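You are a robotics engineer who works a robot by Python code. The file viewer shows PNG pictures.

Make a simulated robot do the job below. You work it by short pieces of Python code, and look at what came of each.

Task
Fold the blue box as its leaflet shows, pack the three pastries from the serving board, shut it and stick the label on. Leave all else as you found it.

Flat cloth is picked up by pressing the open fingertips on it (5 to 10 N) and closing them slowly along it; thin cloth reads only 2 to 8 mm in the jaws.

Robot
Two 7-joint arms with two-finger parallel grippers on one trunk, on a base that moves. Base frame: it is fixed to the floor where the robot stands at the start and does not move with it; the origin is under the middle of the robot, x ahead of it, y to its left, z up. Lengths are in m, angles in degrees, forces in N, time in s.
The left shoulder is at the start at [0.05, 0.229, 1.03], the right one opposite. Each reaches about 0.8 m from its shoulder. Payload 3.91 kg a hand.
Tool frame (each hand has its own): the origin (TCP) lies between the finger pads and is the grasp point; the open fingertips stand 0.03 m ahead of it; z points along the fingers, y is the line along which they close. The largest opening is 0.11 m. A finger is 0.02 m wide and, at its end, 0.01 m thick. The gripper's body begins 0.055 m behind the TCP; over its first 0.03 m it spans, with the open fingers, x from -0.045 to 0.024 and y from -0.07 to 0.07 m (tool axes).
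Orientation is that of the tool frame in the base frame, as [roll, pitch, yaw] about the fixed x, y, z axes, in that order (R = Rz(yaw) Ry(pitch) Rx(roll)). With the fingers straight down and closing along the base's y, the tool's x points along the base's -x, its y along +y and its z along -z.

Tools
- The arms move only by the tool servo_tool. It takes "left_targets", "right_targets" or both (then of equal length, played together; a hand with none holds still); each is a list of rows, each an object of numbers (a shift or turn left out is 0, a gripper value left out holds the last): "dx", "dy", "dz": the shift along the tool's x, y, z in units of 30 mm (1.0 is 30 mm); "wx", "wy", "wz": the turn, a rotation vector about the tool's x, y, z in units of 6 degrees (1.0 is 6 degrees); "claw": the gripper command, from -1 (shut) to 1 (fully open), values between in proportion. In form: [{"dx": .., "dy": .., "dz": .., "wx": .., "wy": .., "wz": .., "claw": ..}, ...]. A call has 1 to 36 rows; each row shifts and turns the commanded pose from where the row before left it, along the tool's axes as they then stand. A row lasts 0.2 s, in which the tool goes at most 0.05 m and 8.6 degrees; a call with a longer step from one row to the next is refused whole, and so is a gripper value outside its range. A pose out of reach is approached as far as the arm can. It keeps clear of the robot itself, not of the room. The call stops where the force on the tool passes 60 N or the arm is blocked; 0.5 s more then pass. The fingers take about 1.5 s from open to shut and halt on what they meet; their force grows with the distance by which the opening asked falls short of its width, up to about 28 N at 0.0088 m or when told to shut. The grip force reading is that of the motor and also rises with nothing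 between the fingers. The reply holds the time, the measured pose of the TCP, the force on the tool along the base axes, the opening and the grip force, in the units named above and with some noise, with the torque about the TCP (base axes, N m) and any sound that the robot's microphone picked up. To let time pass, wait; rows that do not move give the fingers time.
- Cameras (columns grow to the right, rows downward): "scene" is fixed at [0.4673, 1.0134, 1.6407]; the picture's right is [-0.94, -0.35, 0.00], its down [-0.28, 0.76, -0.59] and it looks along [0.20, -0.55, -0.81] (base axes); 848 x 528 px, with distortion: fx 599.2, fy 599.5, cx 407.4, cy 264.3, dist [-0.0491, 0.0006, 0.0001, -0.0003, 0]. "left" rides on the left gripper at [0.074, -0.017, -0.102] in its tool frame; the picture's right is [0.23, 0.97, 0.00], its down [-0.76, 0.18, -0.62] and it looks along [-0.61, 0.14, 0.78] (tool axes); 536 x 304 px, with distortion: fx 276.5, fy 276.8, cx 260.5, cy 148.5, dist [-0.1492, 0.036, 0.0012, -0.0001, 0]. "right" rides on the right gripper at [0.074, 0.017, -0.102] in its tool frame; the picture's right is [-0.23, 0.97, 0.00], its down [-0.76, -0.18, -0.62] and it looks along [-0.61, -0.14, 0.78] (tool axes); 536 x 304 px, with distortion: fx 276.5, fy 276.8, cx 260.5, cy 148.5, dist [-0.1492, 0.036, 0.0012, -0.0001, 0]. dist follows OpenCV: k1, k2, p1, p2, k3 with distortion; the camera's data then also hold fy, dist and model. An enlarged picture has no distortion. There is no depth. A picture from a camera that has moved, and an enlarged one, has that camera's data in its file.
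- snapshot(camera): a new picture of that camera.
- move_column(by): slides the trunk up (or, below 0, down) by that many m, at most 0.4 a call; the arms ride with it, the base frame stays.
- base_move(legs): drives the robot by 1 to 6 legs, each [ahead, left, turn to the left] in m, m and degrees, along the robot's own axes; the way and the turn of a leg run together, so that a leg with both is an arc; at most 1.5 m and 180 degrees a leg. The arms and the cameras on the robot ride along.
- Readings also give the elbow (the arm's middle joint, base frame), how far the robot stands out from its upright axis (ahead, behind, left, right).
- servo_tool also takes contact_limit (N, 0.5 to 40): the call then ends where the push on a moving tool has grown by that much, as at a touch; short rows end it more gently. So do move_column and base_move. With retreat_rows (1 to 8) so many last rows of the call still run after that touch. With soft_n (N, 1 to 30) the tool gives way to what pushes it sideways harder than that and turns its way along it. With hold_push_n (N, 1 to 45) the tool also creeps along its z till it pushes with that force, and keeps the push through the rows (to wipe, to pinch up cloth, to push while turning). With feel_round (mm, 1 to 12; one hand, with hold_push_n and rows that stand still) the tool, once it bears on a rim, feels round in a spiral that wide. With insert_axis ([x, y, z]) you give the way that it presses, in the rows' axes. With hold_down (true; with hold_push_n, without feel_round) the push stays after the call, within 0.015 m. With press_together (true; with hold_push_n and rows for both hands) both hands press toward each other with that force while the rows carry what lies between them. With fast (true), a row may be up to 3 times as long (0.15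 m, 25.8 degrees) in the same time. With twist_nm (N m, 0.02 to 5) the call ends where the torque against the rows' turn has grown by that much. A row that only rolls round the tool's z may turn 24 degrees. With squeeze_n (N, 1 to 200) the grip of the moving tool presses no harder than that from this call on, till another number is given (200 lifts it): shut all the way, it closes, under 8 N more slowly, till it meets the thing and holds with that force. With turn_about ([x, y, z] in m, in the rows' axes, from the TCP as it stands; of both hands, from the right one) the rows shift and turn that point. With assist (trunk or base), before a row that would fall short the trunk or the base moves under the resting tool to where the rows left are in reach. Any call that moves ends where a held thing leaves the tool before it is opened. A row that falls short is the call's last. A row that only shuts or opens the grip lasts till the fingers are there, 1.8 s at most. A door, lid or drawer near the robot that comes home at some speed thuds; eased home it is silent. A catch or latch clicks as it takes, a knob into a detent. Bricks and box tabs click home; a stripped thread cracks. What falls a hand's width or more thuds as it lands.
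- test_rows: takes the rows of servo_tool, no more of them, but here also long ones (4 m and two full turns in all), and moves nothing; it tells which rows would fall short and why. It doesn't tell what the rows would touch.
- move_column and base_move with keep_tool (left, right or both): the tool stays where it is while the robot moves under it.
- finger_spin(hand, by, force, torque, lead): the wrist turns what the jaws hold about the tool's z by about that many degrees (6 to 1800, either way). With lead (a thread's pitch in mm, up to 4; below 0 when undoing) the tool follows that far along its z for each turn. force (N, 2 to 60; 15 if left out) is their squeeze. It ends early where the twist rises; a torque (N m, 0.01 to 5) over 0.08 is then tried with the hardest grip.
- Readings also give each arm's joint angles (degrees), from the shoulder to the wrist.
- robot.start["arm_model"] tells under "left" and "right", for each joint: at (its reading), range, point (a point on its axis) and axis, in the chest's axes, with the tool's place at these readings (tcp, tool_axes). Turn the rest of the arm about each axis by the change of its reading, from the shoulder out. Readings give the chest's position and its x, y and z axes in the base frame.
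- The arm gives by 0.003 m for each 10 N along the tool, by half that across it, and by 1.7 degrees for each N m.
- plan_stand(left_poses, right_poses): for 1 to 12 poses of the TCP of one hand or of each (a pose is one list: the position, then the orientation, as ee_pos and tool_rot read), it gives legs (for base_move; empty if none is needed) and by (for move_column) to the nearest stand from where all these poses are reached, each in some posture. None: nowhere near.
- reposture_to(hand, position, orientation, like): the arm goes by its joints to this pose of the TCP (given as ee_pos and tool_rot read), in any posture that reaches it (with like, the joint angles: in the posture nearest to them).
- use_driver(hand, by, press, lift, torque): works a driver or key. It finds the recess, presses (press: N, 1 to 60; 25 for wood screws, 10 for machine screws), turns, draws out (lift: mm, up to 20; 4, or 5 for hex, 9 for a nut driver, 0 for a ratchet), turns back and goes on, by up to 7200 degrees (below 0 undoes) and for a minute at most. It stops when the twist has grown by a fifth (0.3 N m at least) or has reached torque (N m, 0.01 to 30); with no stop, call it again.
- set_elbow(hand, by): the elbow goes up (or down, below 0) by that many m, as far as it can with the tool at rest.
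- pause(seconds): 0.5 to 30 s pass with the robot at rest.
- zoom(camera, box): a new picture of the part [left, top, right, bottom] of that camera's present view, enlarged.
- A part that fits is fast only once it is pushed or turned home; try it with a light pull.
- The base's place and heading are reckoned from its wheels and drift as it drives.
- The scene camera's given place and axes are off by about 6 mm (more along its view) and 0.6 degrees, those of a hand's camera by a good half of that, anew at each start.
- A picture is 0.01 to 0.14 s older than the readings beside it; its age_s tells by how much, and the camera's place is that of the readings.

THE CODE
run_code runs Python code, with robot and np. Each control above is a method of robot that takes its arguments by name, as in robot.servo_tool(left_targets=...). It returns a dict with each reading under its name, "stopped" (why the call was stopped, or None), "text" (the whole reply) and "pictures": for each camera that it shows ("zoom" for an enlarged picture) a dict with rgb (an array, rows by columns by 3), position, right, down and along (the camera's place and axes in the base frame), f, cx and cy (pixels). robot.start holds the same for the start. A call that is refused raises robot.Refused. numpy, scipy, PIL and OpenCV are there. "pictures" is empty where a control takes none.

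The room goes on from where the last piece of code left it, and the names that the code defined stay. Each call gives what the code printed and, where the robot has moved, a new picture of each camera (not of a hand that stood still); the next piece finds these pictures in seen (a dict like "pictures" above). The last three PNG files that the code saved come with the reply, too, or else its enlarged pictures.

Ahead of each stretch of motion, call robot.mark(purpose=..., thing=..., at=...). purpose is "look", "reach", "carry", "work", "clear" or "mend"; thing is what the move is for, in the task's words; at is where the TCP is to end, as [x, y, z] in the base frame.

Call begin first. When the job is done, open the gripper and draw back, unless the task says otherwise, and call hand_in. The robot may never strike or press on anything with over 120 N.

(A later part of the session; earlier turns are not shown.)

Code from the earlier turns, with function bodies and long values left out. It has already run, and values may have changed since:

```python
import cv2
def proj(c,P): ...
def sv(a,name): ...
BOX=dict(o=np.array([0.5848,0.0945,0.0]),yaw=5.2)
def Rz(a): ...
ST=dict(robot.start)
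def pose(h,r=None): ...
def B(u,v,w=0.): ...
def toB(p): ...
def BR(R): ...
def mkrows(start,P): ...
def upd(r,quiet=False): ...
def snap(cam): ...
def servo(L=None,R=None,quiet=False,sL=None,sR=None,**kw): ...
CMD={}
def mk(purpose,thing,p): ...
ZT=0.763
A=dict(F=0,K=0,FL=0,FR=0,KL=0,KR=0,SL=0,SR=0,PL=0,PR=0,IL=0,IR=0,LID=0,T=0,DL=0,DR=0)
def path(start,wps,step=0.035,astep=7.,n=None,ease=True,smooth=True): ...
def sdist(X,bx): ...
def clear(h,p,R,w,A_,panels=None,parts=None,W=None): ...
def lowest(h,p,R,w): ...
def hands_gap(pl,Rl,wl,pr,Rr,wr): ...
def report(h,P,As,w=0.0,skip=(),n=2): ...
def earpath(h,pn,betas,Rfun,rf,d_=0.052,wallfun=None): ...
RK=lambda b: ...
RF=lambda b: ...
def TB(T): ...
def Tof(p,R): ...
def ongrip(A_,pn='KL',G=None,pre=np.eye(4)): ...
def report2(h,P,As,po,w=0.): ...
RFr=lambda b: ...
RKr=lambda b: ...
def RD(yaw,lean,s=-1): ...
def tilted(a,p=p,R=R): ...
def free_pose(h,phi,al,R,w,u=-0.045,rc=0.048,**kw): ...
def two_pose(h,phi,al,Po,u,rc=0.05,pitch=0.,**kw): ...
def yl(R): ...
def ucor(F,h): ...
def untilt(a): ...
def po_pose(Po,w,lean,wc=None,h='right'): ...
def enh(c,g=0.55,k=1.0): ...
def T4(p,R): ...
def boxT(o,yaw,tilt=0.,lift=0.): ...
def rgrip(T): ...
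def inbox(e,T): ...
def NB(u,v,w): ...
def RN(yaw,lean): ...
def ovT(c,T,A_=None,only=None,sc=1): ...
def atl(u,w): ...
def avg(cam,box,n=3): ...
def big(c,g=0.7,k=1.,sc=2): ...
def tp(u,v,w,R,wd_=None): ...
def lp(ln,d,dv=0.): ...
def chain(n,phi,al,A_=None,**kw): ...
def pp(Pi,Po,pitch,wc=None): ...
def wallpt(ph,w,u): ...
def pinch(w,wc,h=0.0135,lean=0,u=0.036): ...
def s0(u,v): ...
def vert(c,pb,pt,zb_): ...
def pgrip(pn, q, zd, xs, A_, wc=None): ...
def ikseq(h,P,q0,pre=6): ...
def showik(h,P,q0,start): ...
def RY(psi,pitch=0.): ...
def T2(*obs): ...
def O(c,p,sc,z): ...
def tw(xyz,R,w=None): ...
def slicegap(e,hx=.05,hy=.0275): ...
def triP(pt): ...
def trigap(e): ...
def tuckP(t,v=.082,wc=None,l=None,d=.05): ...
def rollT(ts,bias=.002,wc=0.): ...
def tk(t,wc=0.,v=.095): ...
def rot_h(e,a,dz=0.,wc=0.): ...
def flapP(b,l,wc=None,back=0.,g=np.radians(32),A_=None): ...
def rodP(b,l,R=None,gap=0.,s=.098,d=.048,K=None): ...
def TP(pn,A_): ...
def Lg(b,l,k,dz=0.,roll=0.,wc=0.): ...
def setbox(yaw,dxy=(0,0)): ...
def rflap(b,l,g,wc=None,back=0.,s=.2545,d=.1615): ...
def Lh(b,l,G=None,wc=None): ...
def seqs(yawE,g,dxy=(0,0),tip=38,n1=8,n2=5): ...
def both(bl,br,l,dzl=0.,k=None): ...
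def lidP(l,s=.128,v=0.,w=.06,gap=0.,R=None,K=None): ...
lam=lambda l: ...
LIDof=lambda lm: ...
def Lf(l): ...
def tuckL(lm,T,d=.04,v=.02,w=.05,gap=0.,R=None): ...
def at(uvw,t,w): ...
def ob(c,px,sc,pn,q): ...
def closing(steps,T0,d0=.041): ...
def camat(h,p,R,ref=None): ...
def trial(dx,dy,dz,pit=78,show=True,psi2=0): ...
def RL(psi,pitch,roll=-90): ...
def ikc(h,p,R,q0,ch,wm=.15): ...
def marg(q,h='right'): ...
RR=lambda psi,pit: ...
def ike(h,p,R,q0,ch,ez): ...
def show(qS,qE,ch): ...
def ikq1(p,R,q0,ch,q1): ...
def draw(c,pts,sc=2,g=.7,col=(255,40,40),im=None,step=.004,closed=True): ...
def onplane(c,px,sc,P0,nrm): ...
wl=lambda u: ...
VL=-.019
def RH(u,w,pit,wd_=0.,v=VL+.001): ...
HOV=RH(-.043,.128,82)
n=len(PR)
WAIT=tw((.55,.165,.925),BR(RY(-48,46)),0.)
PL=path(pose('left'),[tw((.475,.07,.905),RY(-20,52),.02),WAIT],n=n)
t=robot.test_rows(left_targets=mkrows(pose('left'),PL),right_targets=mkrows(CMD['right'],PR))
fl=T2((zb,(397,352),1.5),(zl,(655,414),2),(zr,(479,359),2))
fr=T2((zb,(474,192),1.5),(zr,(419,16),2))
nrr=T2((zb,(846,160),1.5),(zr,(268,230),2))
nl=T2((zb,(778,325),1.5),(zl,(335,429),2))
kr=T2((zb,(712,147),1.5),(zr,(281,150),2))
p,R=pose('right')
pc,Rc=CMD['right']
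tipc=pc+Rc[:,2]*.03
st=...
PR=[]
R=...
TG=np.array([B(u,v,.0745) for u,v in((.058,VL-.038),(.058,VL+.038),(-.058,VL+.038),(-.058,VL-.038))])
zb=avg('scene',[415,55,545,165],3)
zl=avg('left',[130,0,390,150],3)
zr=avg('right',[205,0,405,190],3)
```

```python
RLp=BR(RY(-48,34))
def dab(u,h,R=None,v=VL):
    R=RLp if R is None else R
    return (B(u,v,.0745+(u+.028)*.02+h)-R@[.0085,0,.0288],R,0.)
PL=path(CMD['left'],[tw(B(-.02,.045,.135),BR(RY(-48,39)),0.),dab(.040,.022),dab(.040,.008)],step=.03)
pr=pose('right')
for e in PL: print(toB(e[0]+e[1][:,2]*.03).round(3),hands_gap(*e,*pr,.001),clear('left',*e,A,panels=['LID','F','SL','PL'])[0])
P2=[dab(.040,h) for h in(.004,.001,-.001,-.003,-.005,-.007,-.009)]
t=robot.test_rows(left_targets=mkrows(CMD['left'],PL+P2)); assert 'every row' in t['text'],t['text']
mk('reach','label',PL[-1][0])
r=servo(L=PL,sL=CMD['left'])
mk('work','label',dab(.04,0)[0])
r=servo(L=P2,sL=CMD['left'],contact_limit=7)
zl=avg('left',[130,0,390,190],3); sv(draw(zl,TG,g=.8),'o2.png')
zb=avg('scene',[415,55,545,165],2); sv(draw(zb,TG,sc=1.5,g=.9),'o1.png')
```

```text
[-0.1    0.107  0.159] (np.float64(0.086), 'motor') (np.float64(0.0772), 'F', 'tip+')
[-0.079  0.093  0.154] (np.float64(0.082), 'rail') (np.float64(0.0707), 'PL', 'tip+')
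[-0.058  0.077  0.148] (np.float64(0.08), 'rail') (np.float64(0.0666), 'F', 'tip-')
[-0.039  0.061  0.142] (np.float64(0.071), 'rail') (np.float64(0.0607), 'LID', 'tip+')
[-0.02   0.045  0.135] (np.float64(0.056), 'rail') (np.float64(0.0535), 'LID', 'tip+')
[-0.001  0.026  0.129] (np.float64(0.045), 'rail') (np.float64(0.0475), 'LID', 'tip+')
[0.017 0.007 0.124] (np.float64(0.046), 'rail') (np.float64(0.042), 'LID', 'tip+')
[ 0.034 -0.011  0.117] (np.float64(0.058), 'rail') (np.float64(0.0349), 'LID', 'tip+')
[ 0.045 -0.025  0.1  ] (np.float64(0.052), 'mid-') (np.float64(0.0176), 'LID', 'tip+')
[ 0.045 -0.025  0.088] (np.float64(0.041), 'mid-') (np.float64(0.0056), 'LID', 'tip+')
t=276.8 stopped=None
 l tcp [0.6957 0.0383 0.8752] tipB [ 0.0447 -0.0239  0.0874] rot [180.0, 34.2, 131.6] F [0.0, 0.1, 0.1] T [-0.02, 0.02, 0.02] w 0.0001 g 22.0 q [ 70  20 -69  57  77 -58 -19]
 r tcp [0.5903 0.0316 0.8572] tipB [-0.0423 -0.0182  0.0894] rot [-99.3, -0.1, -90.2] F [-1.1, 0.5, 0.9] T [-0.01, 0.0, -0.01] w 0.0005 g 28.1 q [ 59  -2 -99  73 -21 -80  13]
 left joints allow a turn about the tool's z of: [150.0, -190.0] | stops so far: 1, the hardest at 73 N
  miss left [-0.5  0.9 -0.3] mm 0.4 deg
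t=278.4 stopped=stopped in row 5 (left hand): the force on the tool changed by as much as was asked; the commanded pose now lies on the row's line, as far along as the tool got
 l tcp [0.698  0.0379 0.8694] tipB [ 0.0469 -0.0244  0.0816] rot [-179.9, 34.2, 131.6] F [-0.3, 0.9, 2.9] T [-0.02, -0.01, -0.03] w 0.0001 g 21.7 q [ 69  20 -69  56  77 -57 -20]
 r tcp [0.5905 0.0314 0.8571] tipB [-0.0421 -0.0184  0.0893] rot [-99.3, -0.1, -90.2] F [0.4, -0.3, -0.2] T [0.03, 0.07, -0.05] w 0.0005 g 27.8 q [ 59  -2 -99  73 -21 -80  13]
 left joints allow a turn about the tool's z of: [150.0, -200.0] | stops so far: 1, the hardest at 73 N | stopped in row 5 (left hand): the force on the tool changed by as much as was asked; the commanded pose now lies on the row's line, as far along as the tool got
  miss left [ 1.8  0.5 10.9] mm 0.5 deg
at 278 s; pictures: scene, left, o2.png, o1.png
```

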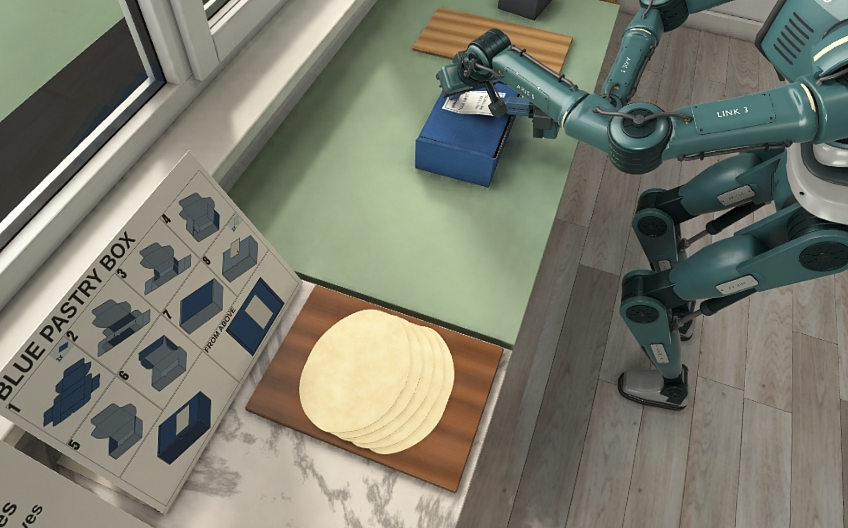

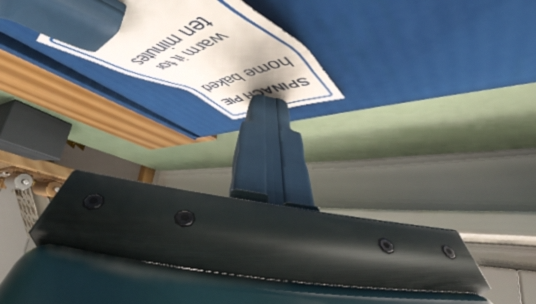

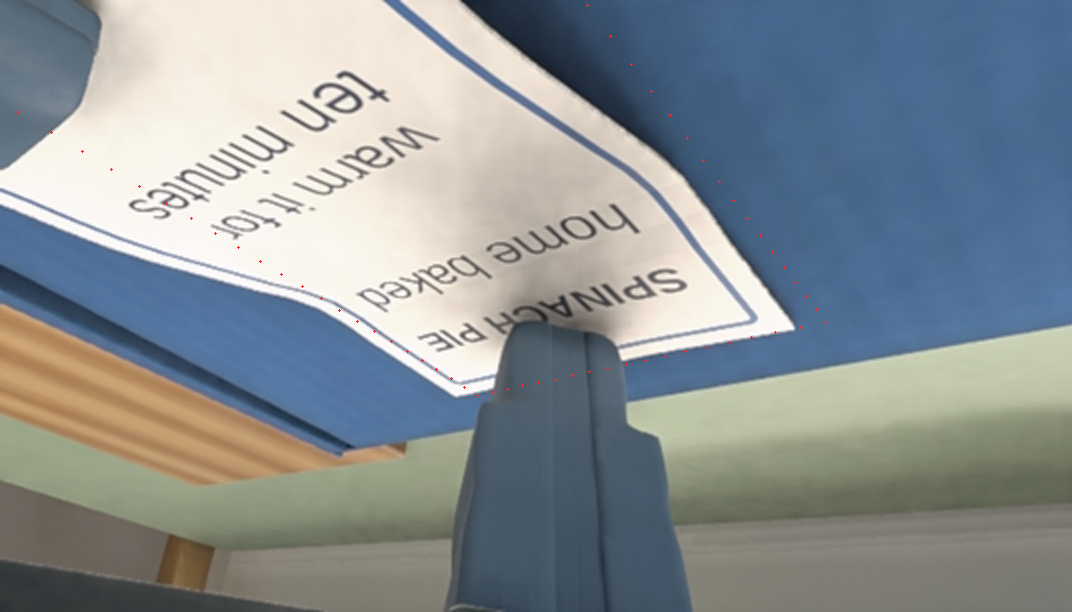

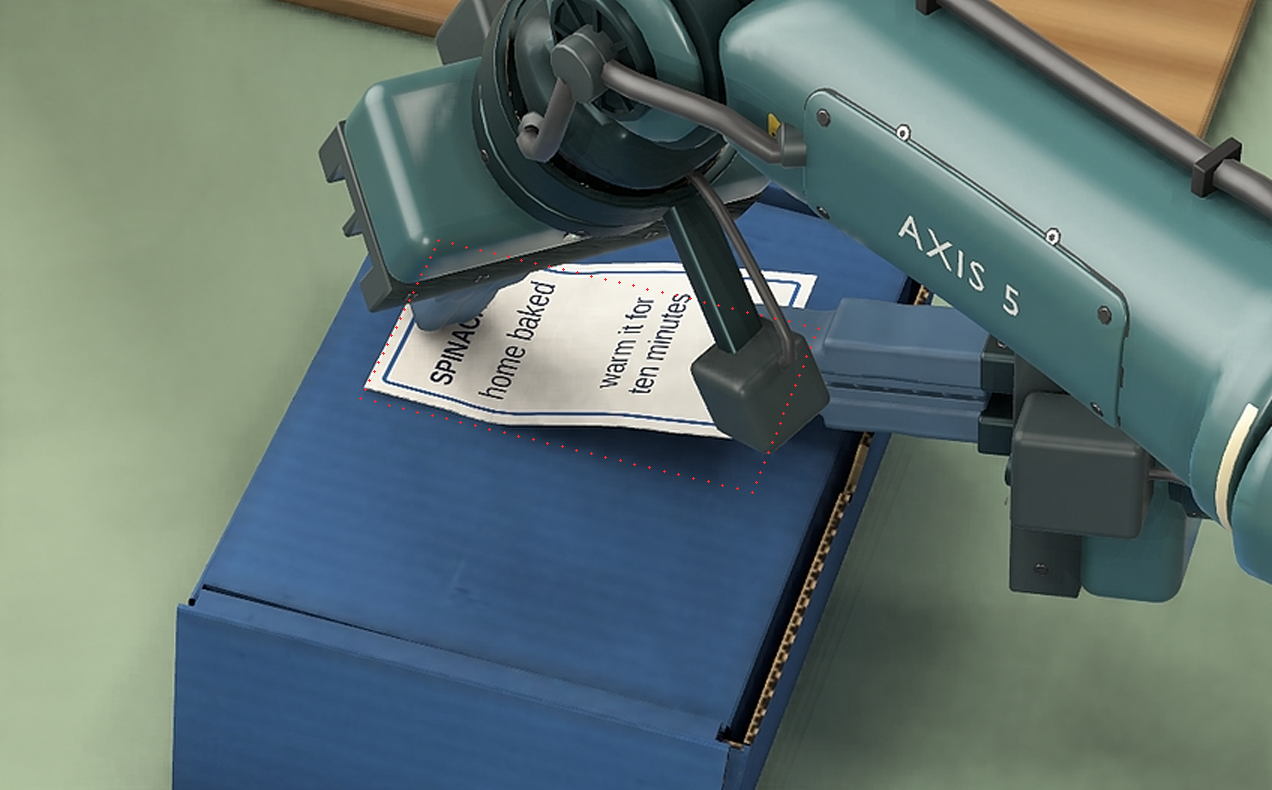

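```python
pl,Rl=pose('left'); Lp=(pl+[0,0,-.0025],Rl,0.)
pc,Rc=CMD['right']; ub=BR(np.eye(3))[:,0]; vb=BR(np.eye(3))[:,1]
PO=[(pc+[0,0,.0015],Rc,.009),(pc+[0,0,.0032],Rc,.009),(pc+[0,0,.0032],Rc,.009)]
PW_=path(PO[-1][:2],[(pc-ub*.025+[0,0,.0035],Rc,.009),(pc-ub*.06+[0,0,.012],Rc,.02),tw(B(-.14,-.09,.135),BR(RR(4,70)),.06),tw(B(-.16,-.19,.17),BR(RR(6,60)),.11)],step=.025)
for e in PO+PW_: print(toB(e[0]+e[1][:,2]*.03).round(3),e[2],hands_gap(pl,Rl,0.,*e)[0],clear('right',*e,A,panels=['LID','F'])[0][0])
t=robot.test_rows(right_targets=mkrows(CMD['right'],PO+PW_)); print(t['text'])
```

```text
[-0.042 -0.019  0.09 ] 0.009 0.032 0.001
[-0.042 -0.019  0.092] 0.009 0.03 0.0027
[-0.042 -0.019  0.092] 0.009 0.03 0.0027
[-0.056 -0.019  0.092] 0.009 0.034 0.0006
[-0.08  -0.019  0.093] 0.02 0.042 -0.0026
[-0.103 -0.019  0.101] 0.06 0.048 0.0226
[-0.119 -0.031  0.11 ] 0.06 0.062 0.0402
[-0.128 -0.051  0.119] 0.06 0.075 0.0521
[-0.135 -0.072  0.128] 0.06 0.092 0.0623
[-0.141 -0.092  0.136] 0.11 0.102 0.0743
[-0.147 -0.114  0.144] 0.11 0.119 0.0839
[-0.152 -0.135  0.152] 0.11 0.136 0.0949
[-0.156 -0.157  0.16 ] 0.11 0.154 0.1078
[-0.159 -0.18   0.167] 0.11 0.173 0.1231
[-0.16 -0.19  0.17] 0.11 0.182 0.1305
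every row is in reach
at 278 s; pictures: scene
```

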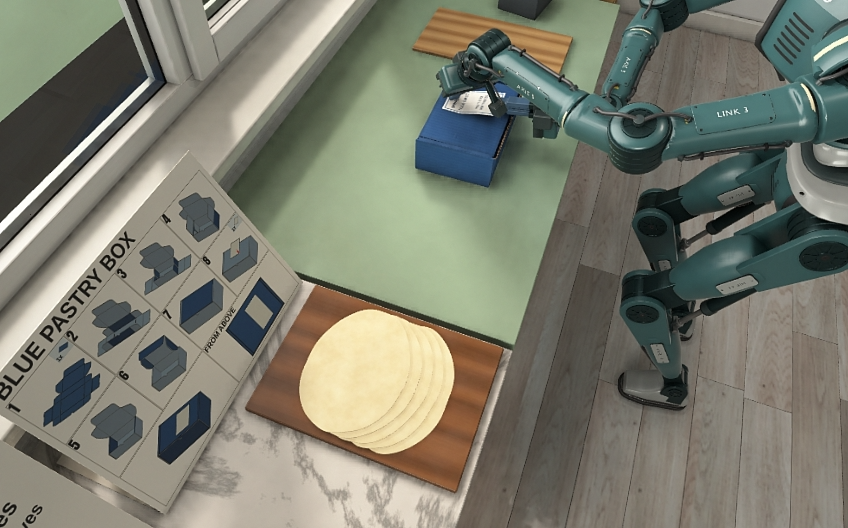

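```python
zc=Rc[:,2]; q0_=PO[-1][0]
PW_=path(PO[-1][:2],[(q0_-zc*.025+[0,0,.001],Rc,.009),(q0_-zc*.075+[0,0,.004],Rc,.009),tw(B(-.145,-.09,.135),BR(RR(4,70)),.06),tw(B(-.16,-.19,.17),BR(RR(6,60)),.11)],step=.025)
for e in PO+PW_[:7]: print(toB(e[0]+e[1][:,2]*.03).round(3),e[2],hands_gap(pl,Rl,0.,*e)[0],clear('right',*e,A,panels=['LID','F'])[0][0])
t=robot.test_rows(right_targets=mkrows(CMD['right'],PO+PW_)); assert 'every row' in t['text']
mk('clear','label',PW_[-1][0])
r=servo(L=[Lp],R=PO+PW_,sL=(pl,Rl),sR=CMD['right'])
print(r.get('left_mean force'))
zl=avg('left',[0,0,390,190],2); sv(draw(zl,TG,g=.8),'o2.png')
zb=avg('scene',[415,55,545,165],2); sv(draw(zb,TG,sc=1.5,g=.9),'o1.png')
```

```text
[-0.042 -0.019  0.09 ] 0.009 0.032 0.001
[-0.042 -0.019  0.092] 0.009 0.03 0.0027
[-0.042 -0.019  0.092] 0.009 0.03 0.0027
[-0.056 -0.019  0.094] 0.009 0.032 0.0031
[-0.08  -0.019  0.099] 0.009 0.043 0.0085
[-0.104 -0.019  0.104] 0.009 0.063 0.0256
[-0.125 -0.024  0.113] 0.06 0.065 0.0463
[-0.134 -0.045  0.12 ] 0.06 0.078 0.0582
[-0.14  -0.067  0.127] 0.06 0.093 0.067
[-0.145 -0.089  0.135] 0.06 0.11 0.0755
t=281.9 stopped=None
 l tcp [0.6979 0.0379 0.8693] tipB [ 0.0469 -0.0244  0.0815] rot [180.0, 34.4, 131.5] F [-0.2, 0.7, 4.9] T [0.0, 0.04, 0.04] w 0.0001 g 22.1 q [ 69  20 -69  56  77 -57 -20]
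 r tcp [ 0.4782 -0.1428  0.9474] tipB [-0.158  -0.1898  0.1695] rot [-119.7, 0.0, -84.0] F [0.4, 0.5, -0.5] T [0.0, 0.01, 0.03] w 0.1103 g 0.2 q [ 66  38 -88 133   7 -89  -4]
 left joints allow a turn about the tool's z of: [150.0, -200.0] | right joints allow a turn about the tool's z of: [220.0, -230.0] | stops so far: 1, the hardest at 73 N
  miss left [-0.1  0.   2.4] mm 0.2 deg
  miss right [ 2.   0.1 -0.6] mm 0.3 deg
None
at 282 s; pictures: scene, right, o2.png, o1.png
```

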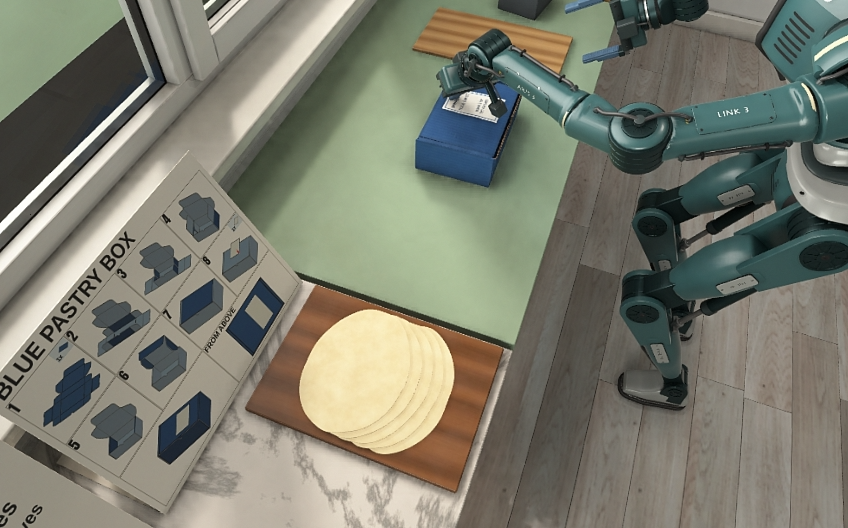

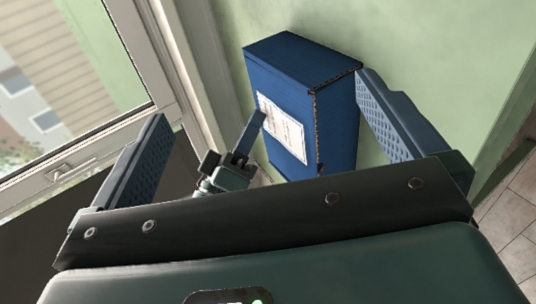

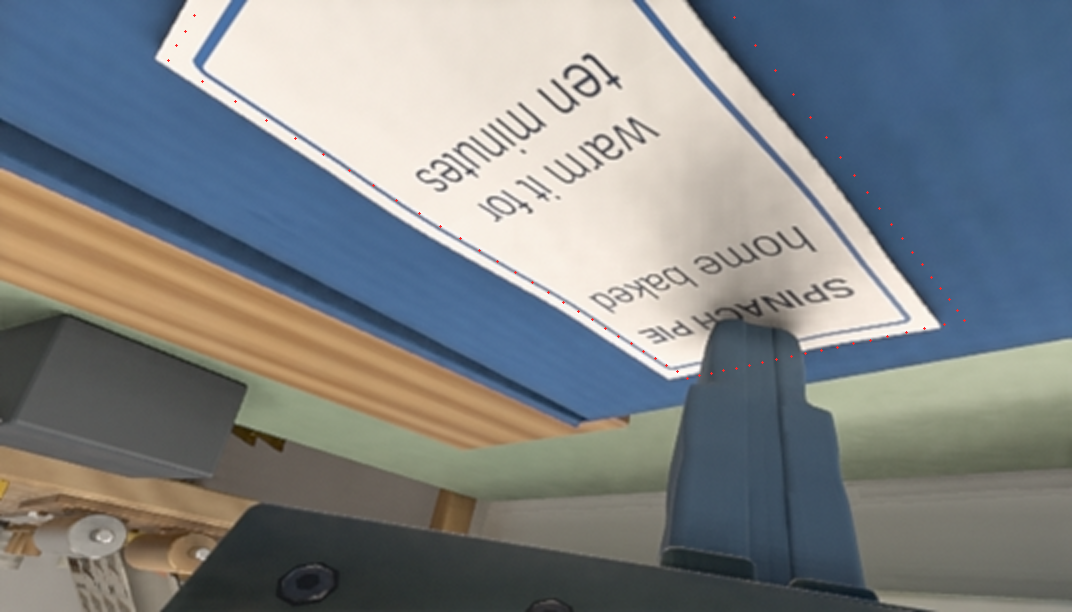

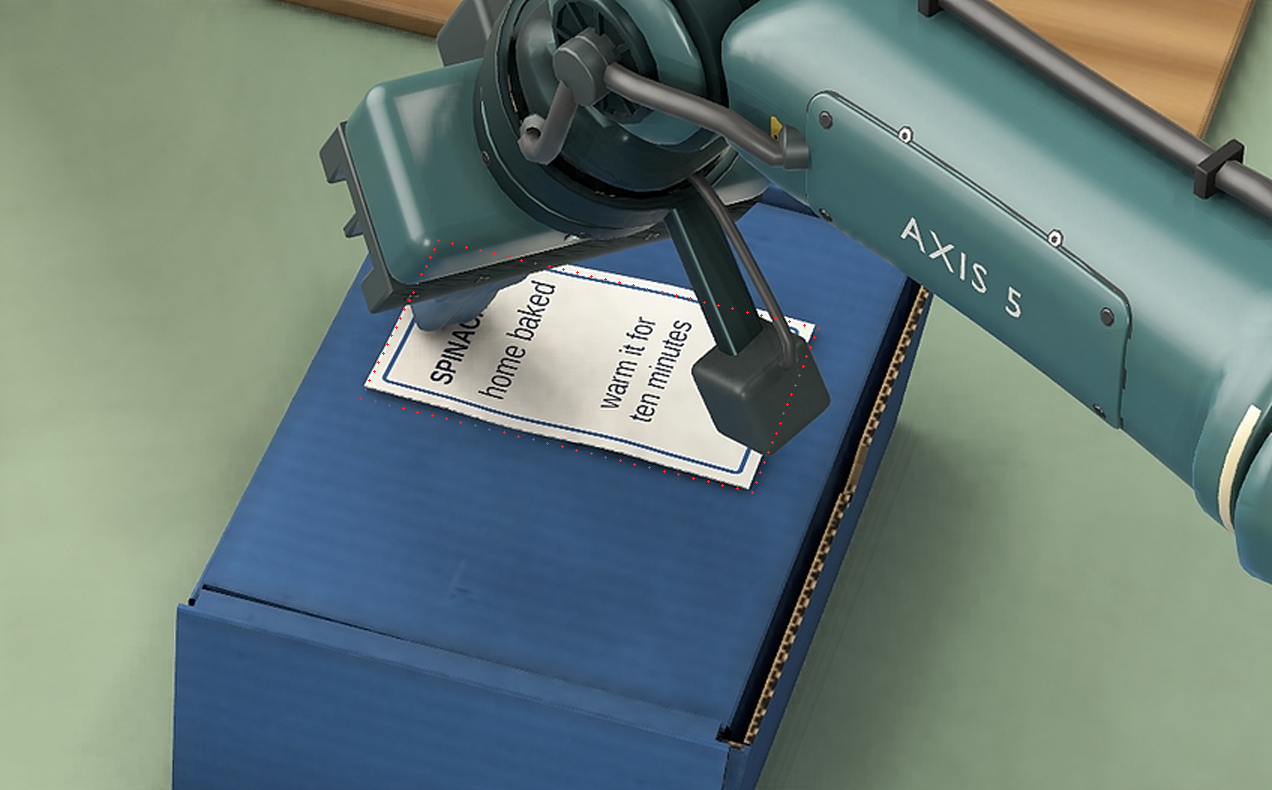

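```python
pc,Rc=CMD['left']
def hop(u0,u1):
    return [dab(u0-.002,.007),dab((u0+u1)/2,.012),dab(u1+.001,.008),dab(u1,.002),dab(u1,-.0025),dab(u1,-.003),dab(u1,-.003),dab(u1,-.003)]
P1=[(pc+[0,0,-.002],Rc,0.)]*2+hop(.041,0.)
P2=hop(0.,-.039)
print(min(hands_gap(*e,*pose('right'),.11)[0] for e in P1+P2),min(clear('left',*e,A,panels=['F','SL','PL'])[0] for e in P1+P2))
t=robot.test_rows(left_targets=mkrows(CMD['left'],P1+P2)); assert 'every row' in t['text'],t['text']
mk('work','label',P1[-1][0])
r=servo(L=P1,sL=CMD['left']); print(r.get('left_mean force'))
assert r['stopped'] is None and np.linalg.norm(ST['left_ft_force'])<18
mk('work','label',P2[-1][0])
r=servo(L=P2,sL=CMD['left']); print(r.get('left_mean force'))
zl=avg('left',[100,0,490,190],2); sv(big(zl,.9),'o2.png')
zr=avg('right',[230,20,390,190],3); sv(big(zr,.8),'o1.png')
```

```text
0.146 (np.float64(0.027), 'F', 'mid-')
t=284.0 stopped=None
 l tcp [0.6555 0.0367 0.8687] tipB [ 0.0047 -0.0254  0.0809] rot [179.8, 34.3, 132.1] F [0.9, 1.2, 7.9] T [-0.02, -0.05, -0.01] w 0.0001 g 21.3 q [ 66  27 -70  72  72 -57  -8]
 r tcp [ 0.4781 -0.1441  0.9471] tipB [-0.1581 -0.1912  0.1692] rot [-119.7, 0.0, -84.1] F [0.6, 1.1, 0.0] T [-0.01, 0.02, -0.04] w 0.1103 g 0.1 q [ 66  38 -88 133   7 -90  -4]
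 left joints allow a turn about the tool's z of: [160.0, -220.0] | stops so far: 1, the hardest at 73 N
  miss left [-0.7 -0.7  5. ] mm 0.4 deg
[0.48, 1.26, 7.49]
t=285.7 stopped=None
 l tcp [0.6162 0.0363 0.8672] tipB [-0.0346 -0.0258  0.0794] rot [179.8, 34.3, 132.2] F [-1.1, -0.1, 6.6] T [-0.02, -0.05, -0.01] w 0.0001 g 21.8 q [ 65  33 -72  84  69 -57   0]
 r tcp [ 0.4781 -0.1441  0.9472] tipB [-0.1581 -0.1912  0.1693] rot [-119.7, 0.0, -84.1] F [0.1, -1.1, -0.6] T [0.07, 0.02, 0.02] w 0.1103 g 0.1 q [ 66  38 -88 133   8 -90  -4]
 left joints allow a turn about the tool's z of: [170.0, -220.0] | stops so far: 1, the hardest at 73 N
  miss left [-1.  -1.1  4.3] mm 0.5 deg
[-0.95, 0.04, 6.71]
at 286 s; pictures: scene, left, o2.png, o1.png
```

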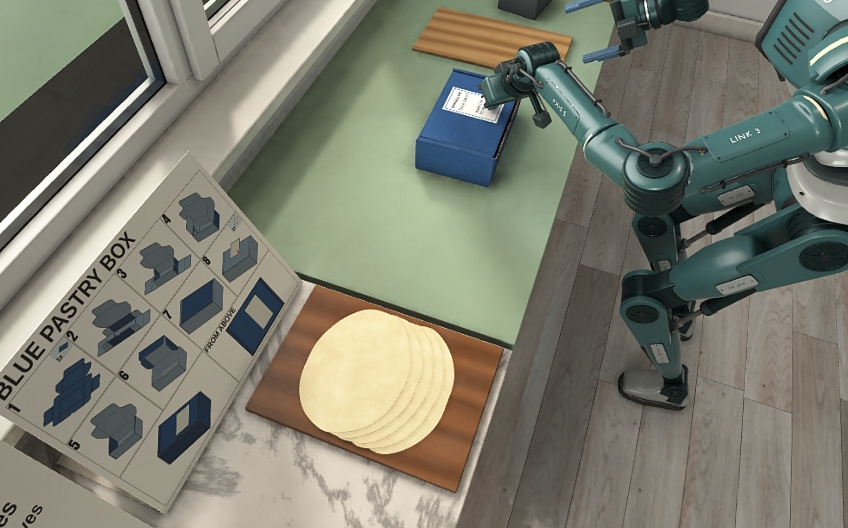

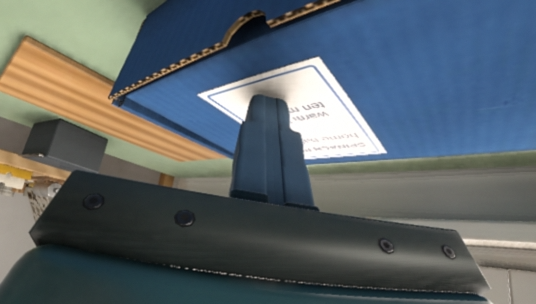

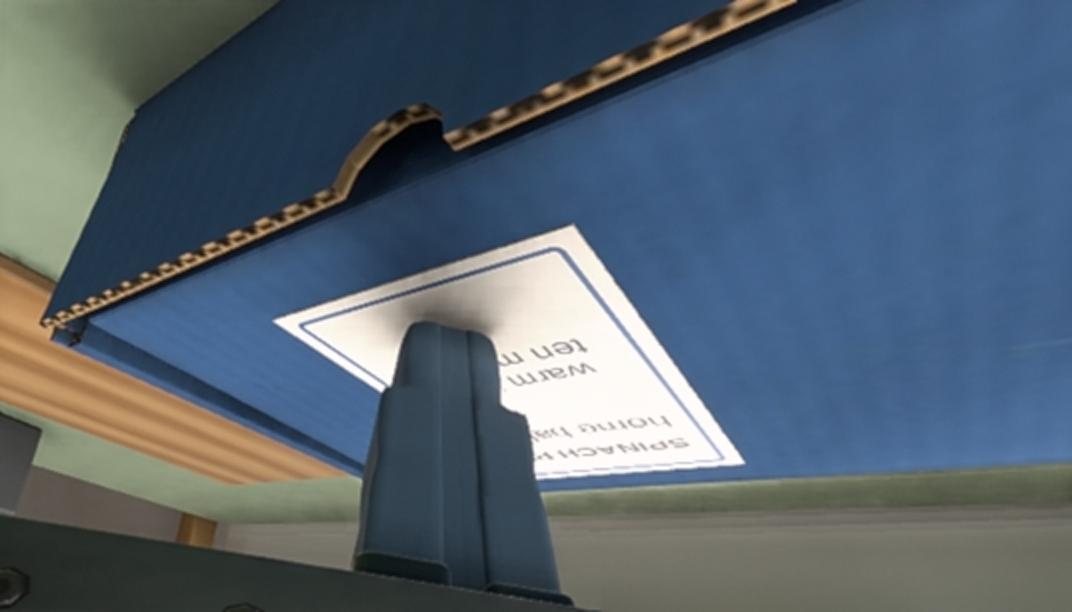

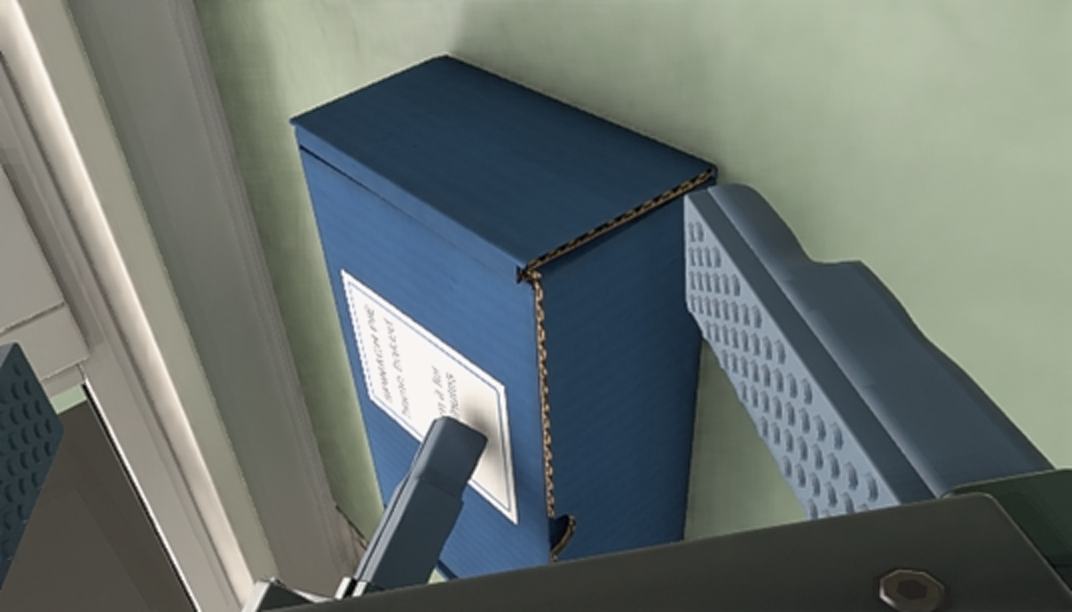

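```python
pc,Rc=CMD['left']
PL=path((pc,Rc),[(pc+[-.003,.004,.035],Rc,0.),tw((.565,.10,.915),RY(-44,38),.11),tw((.50,.20,.96),RY(-40,38),.11)],step=.035)
print(min(clear('left',*e,A)[0] for e in PL[1:]),min(hands_gap(*e,*pose('right'),.11)[0] for e in PL))
t=robot.test_rows(left_targets=mkrows(CMD['left'],PL)); assert 'every row' in t['text'],t['text']
mk('clear','label',PL[-1][0])
r=servo(L=PL,sL=CMD['left'])
zb=avg('scene',[405,55,545,195],4); sv(big(zb,.85,sc=1.5),'o1.png')
zr=avg('right',[230,20,390,190],3); sv(big(zr,.8),'o2.png')
zl=avg('left',[150,0,400,170],3); sv(big(zl,.8),'o3.png')
```

```text
(np.float64(0.0404), 'F', 'tip-') 0.14
t=288.1 stopped=None
 l tcp [0.4843 0.2098 0.9839] tipB [-0.1639  0.1482  0.1972] rot [-179.8, 37.9, 140.4] F [0.1, -0.7, -0.6] T [0.01, -0.02, 0.03] w 0.1100 g 0.0 q [ 61  77 -58 122  84 -59   4]
 r tcp [ 0.4786 -0.1442  0.9468] tipB [-0.1576 -0.1913  0.1689] rot [-119.7, 0.0, -84.1] F [0.5, -0.7, -0.3] T [-0.03, 0.0, 0.0] w 0.1103 g 0.0 q [ 66  38 -87 133   8 -90  -4]
 left joints allow a turn about the tool's z of: [170.0, -160.0] | stops so far: 1, the hardest at 73 N
  miss left [-1.6 -2.1  0.3] mm 0.3 deg
at 288 s; pictures: scene, left, o1.png, o2.png, o3.png
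```

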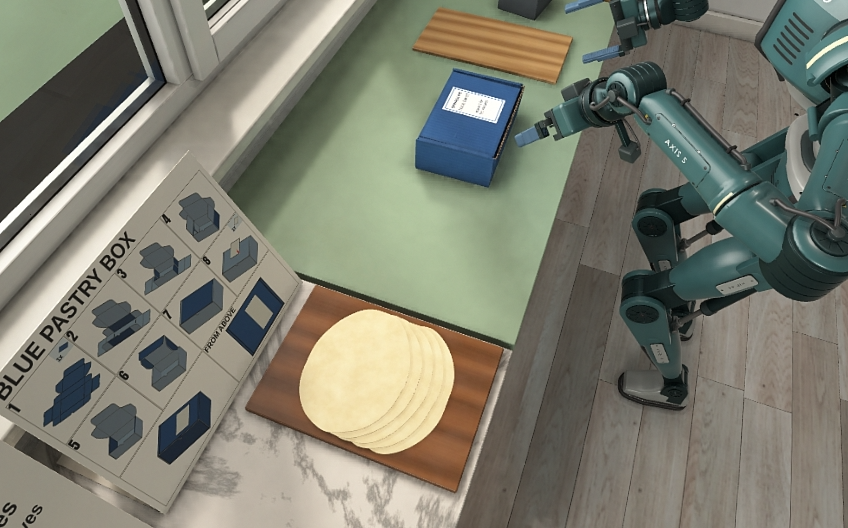

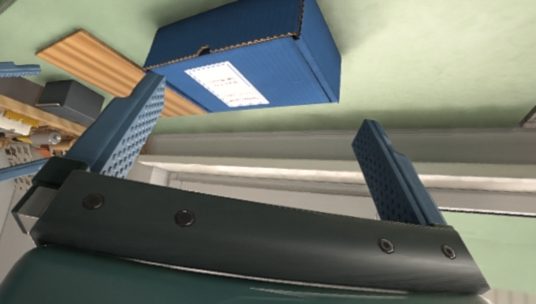

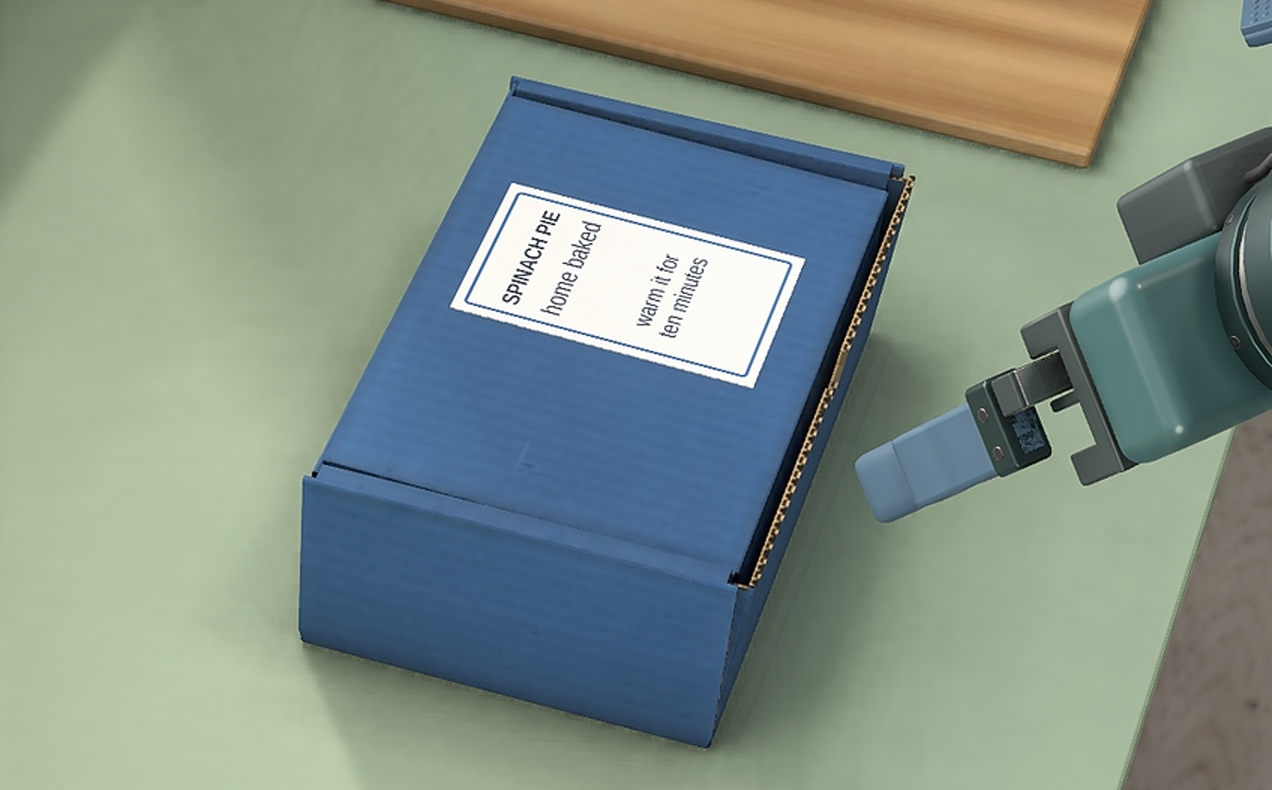

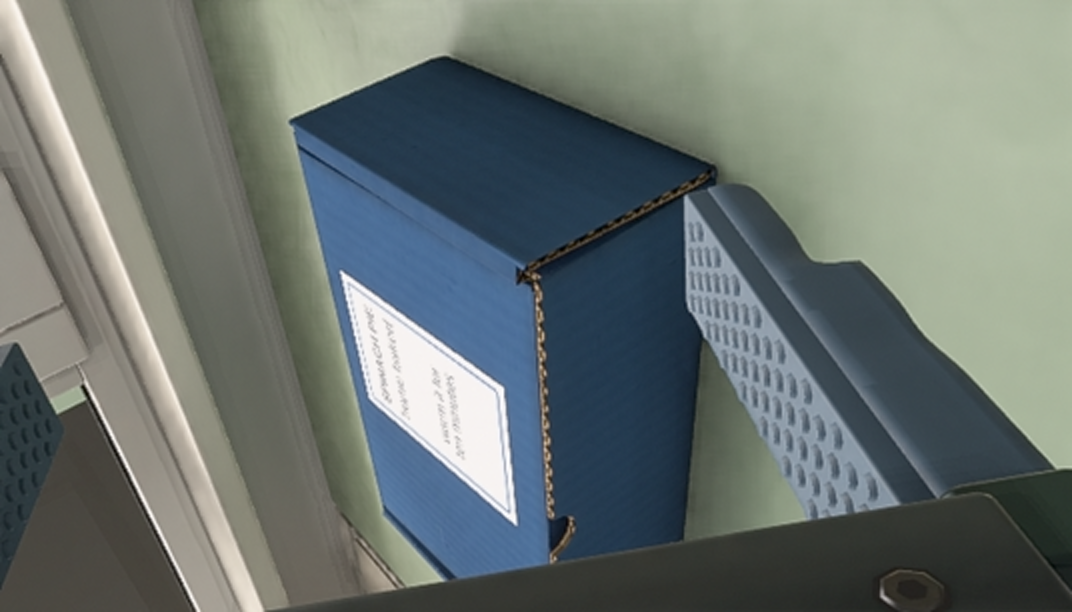

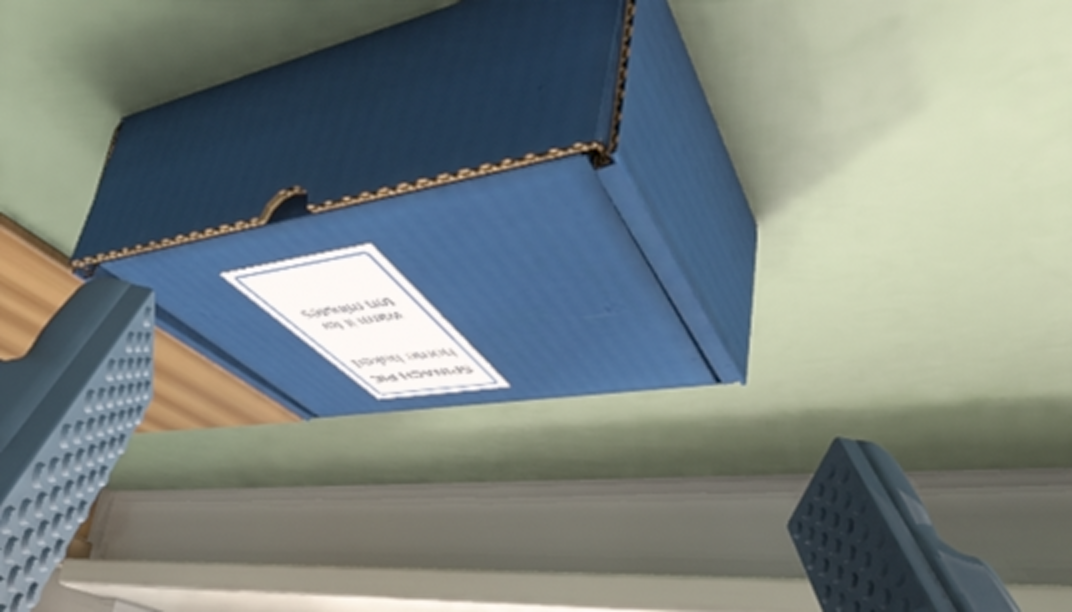

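```python
r=upd(robot.pause(seconds=4),True)
zb2=avg('scene',[405,55,545,195],4)
df=np.abs(cv2.GaussianBlur(zb2['rgb'].astype(float),(0,0),1.5)-cv2.GaussianBlur(zb['rgb'].astype(float),(0,0),1.5)).max(2); print('change on box',df[40:500,190:620].max().round(1))
Q=np.array([toB(O(zb,px,1.5,ZT+w)) for px,w in(((513,183),.0765),((805,259),.074),((752,388),.074),((450,307),.0765))])
Wl=np.array([toB(O(zb,px,1.5,ZT+.077)) for px in((512,77),(904,165),(738,588),(303,477))])
print(Q.round(4)); print('label centre rel. box',(Q.mean(0)-Wl.mean(0))[:2].round(4),'skew',np.degrees(np.arctan2(*(Q[0]+Q[3]-Q[1]-Q[2])[[1,0]])-np.arctan2(*(Wl[0]+Wl[3]-Wl[1]-Wl[2])[[1,0]])).round(1))
s0=np.asarray(robot.start['pictures']['scene']['rgb']); s1=np.asarray(snap('scene')['rgb'])
sv(np.vstack([s0,s1]),'o1.png')
```

```text
change on box 12.2
[[ 0.0568 -0.0587  0.0765]
 [-0.0572 -0.057   0.074 ]
 [-0.0569  0.0191  0.074 ]
 [ 0.0573  0.0175  0.0765]]
label centre rel. box [ 0.0011 -0.0209] skew -0.7
at 292 s; pictures: scene, o1.png
```

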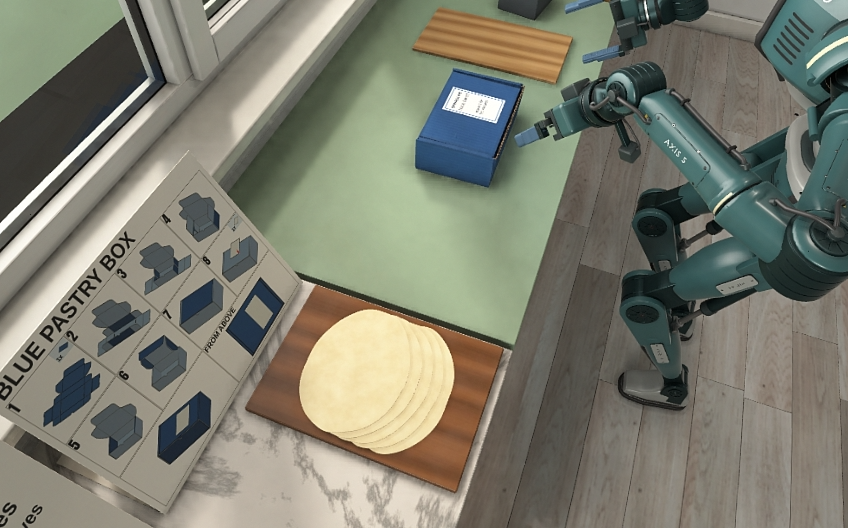

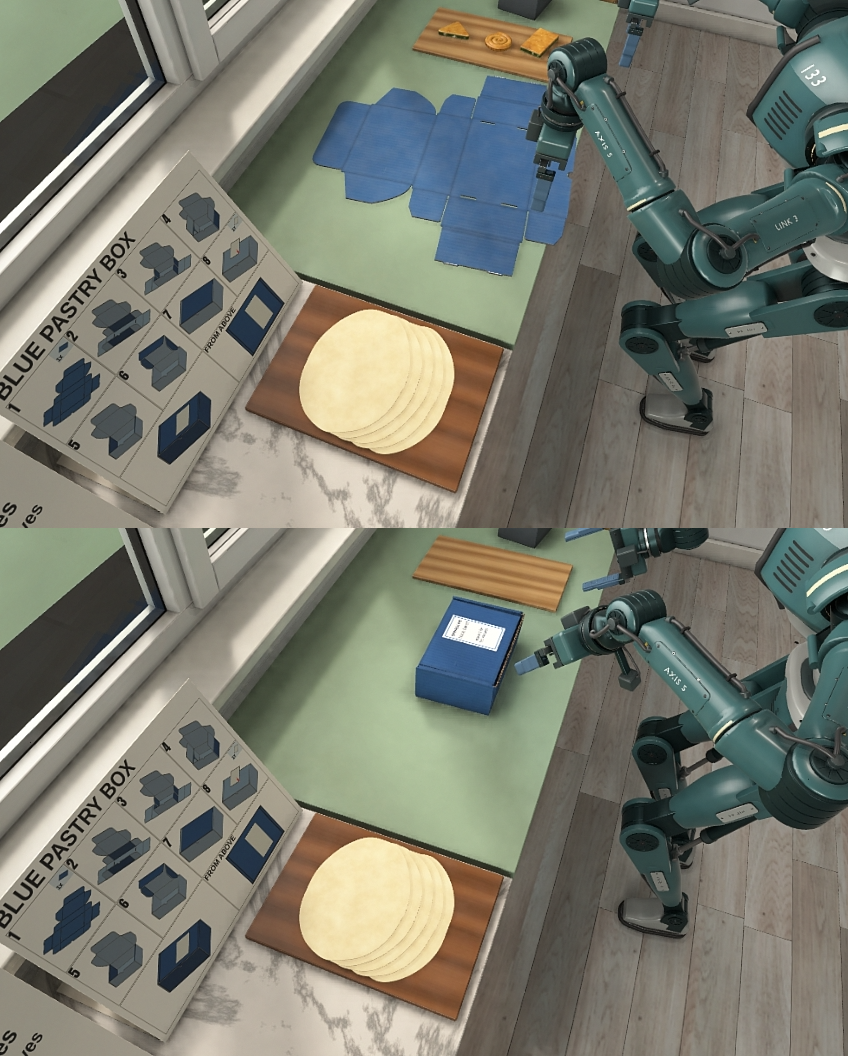

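Request:
hand_in()

```text
Handed in.
```

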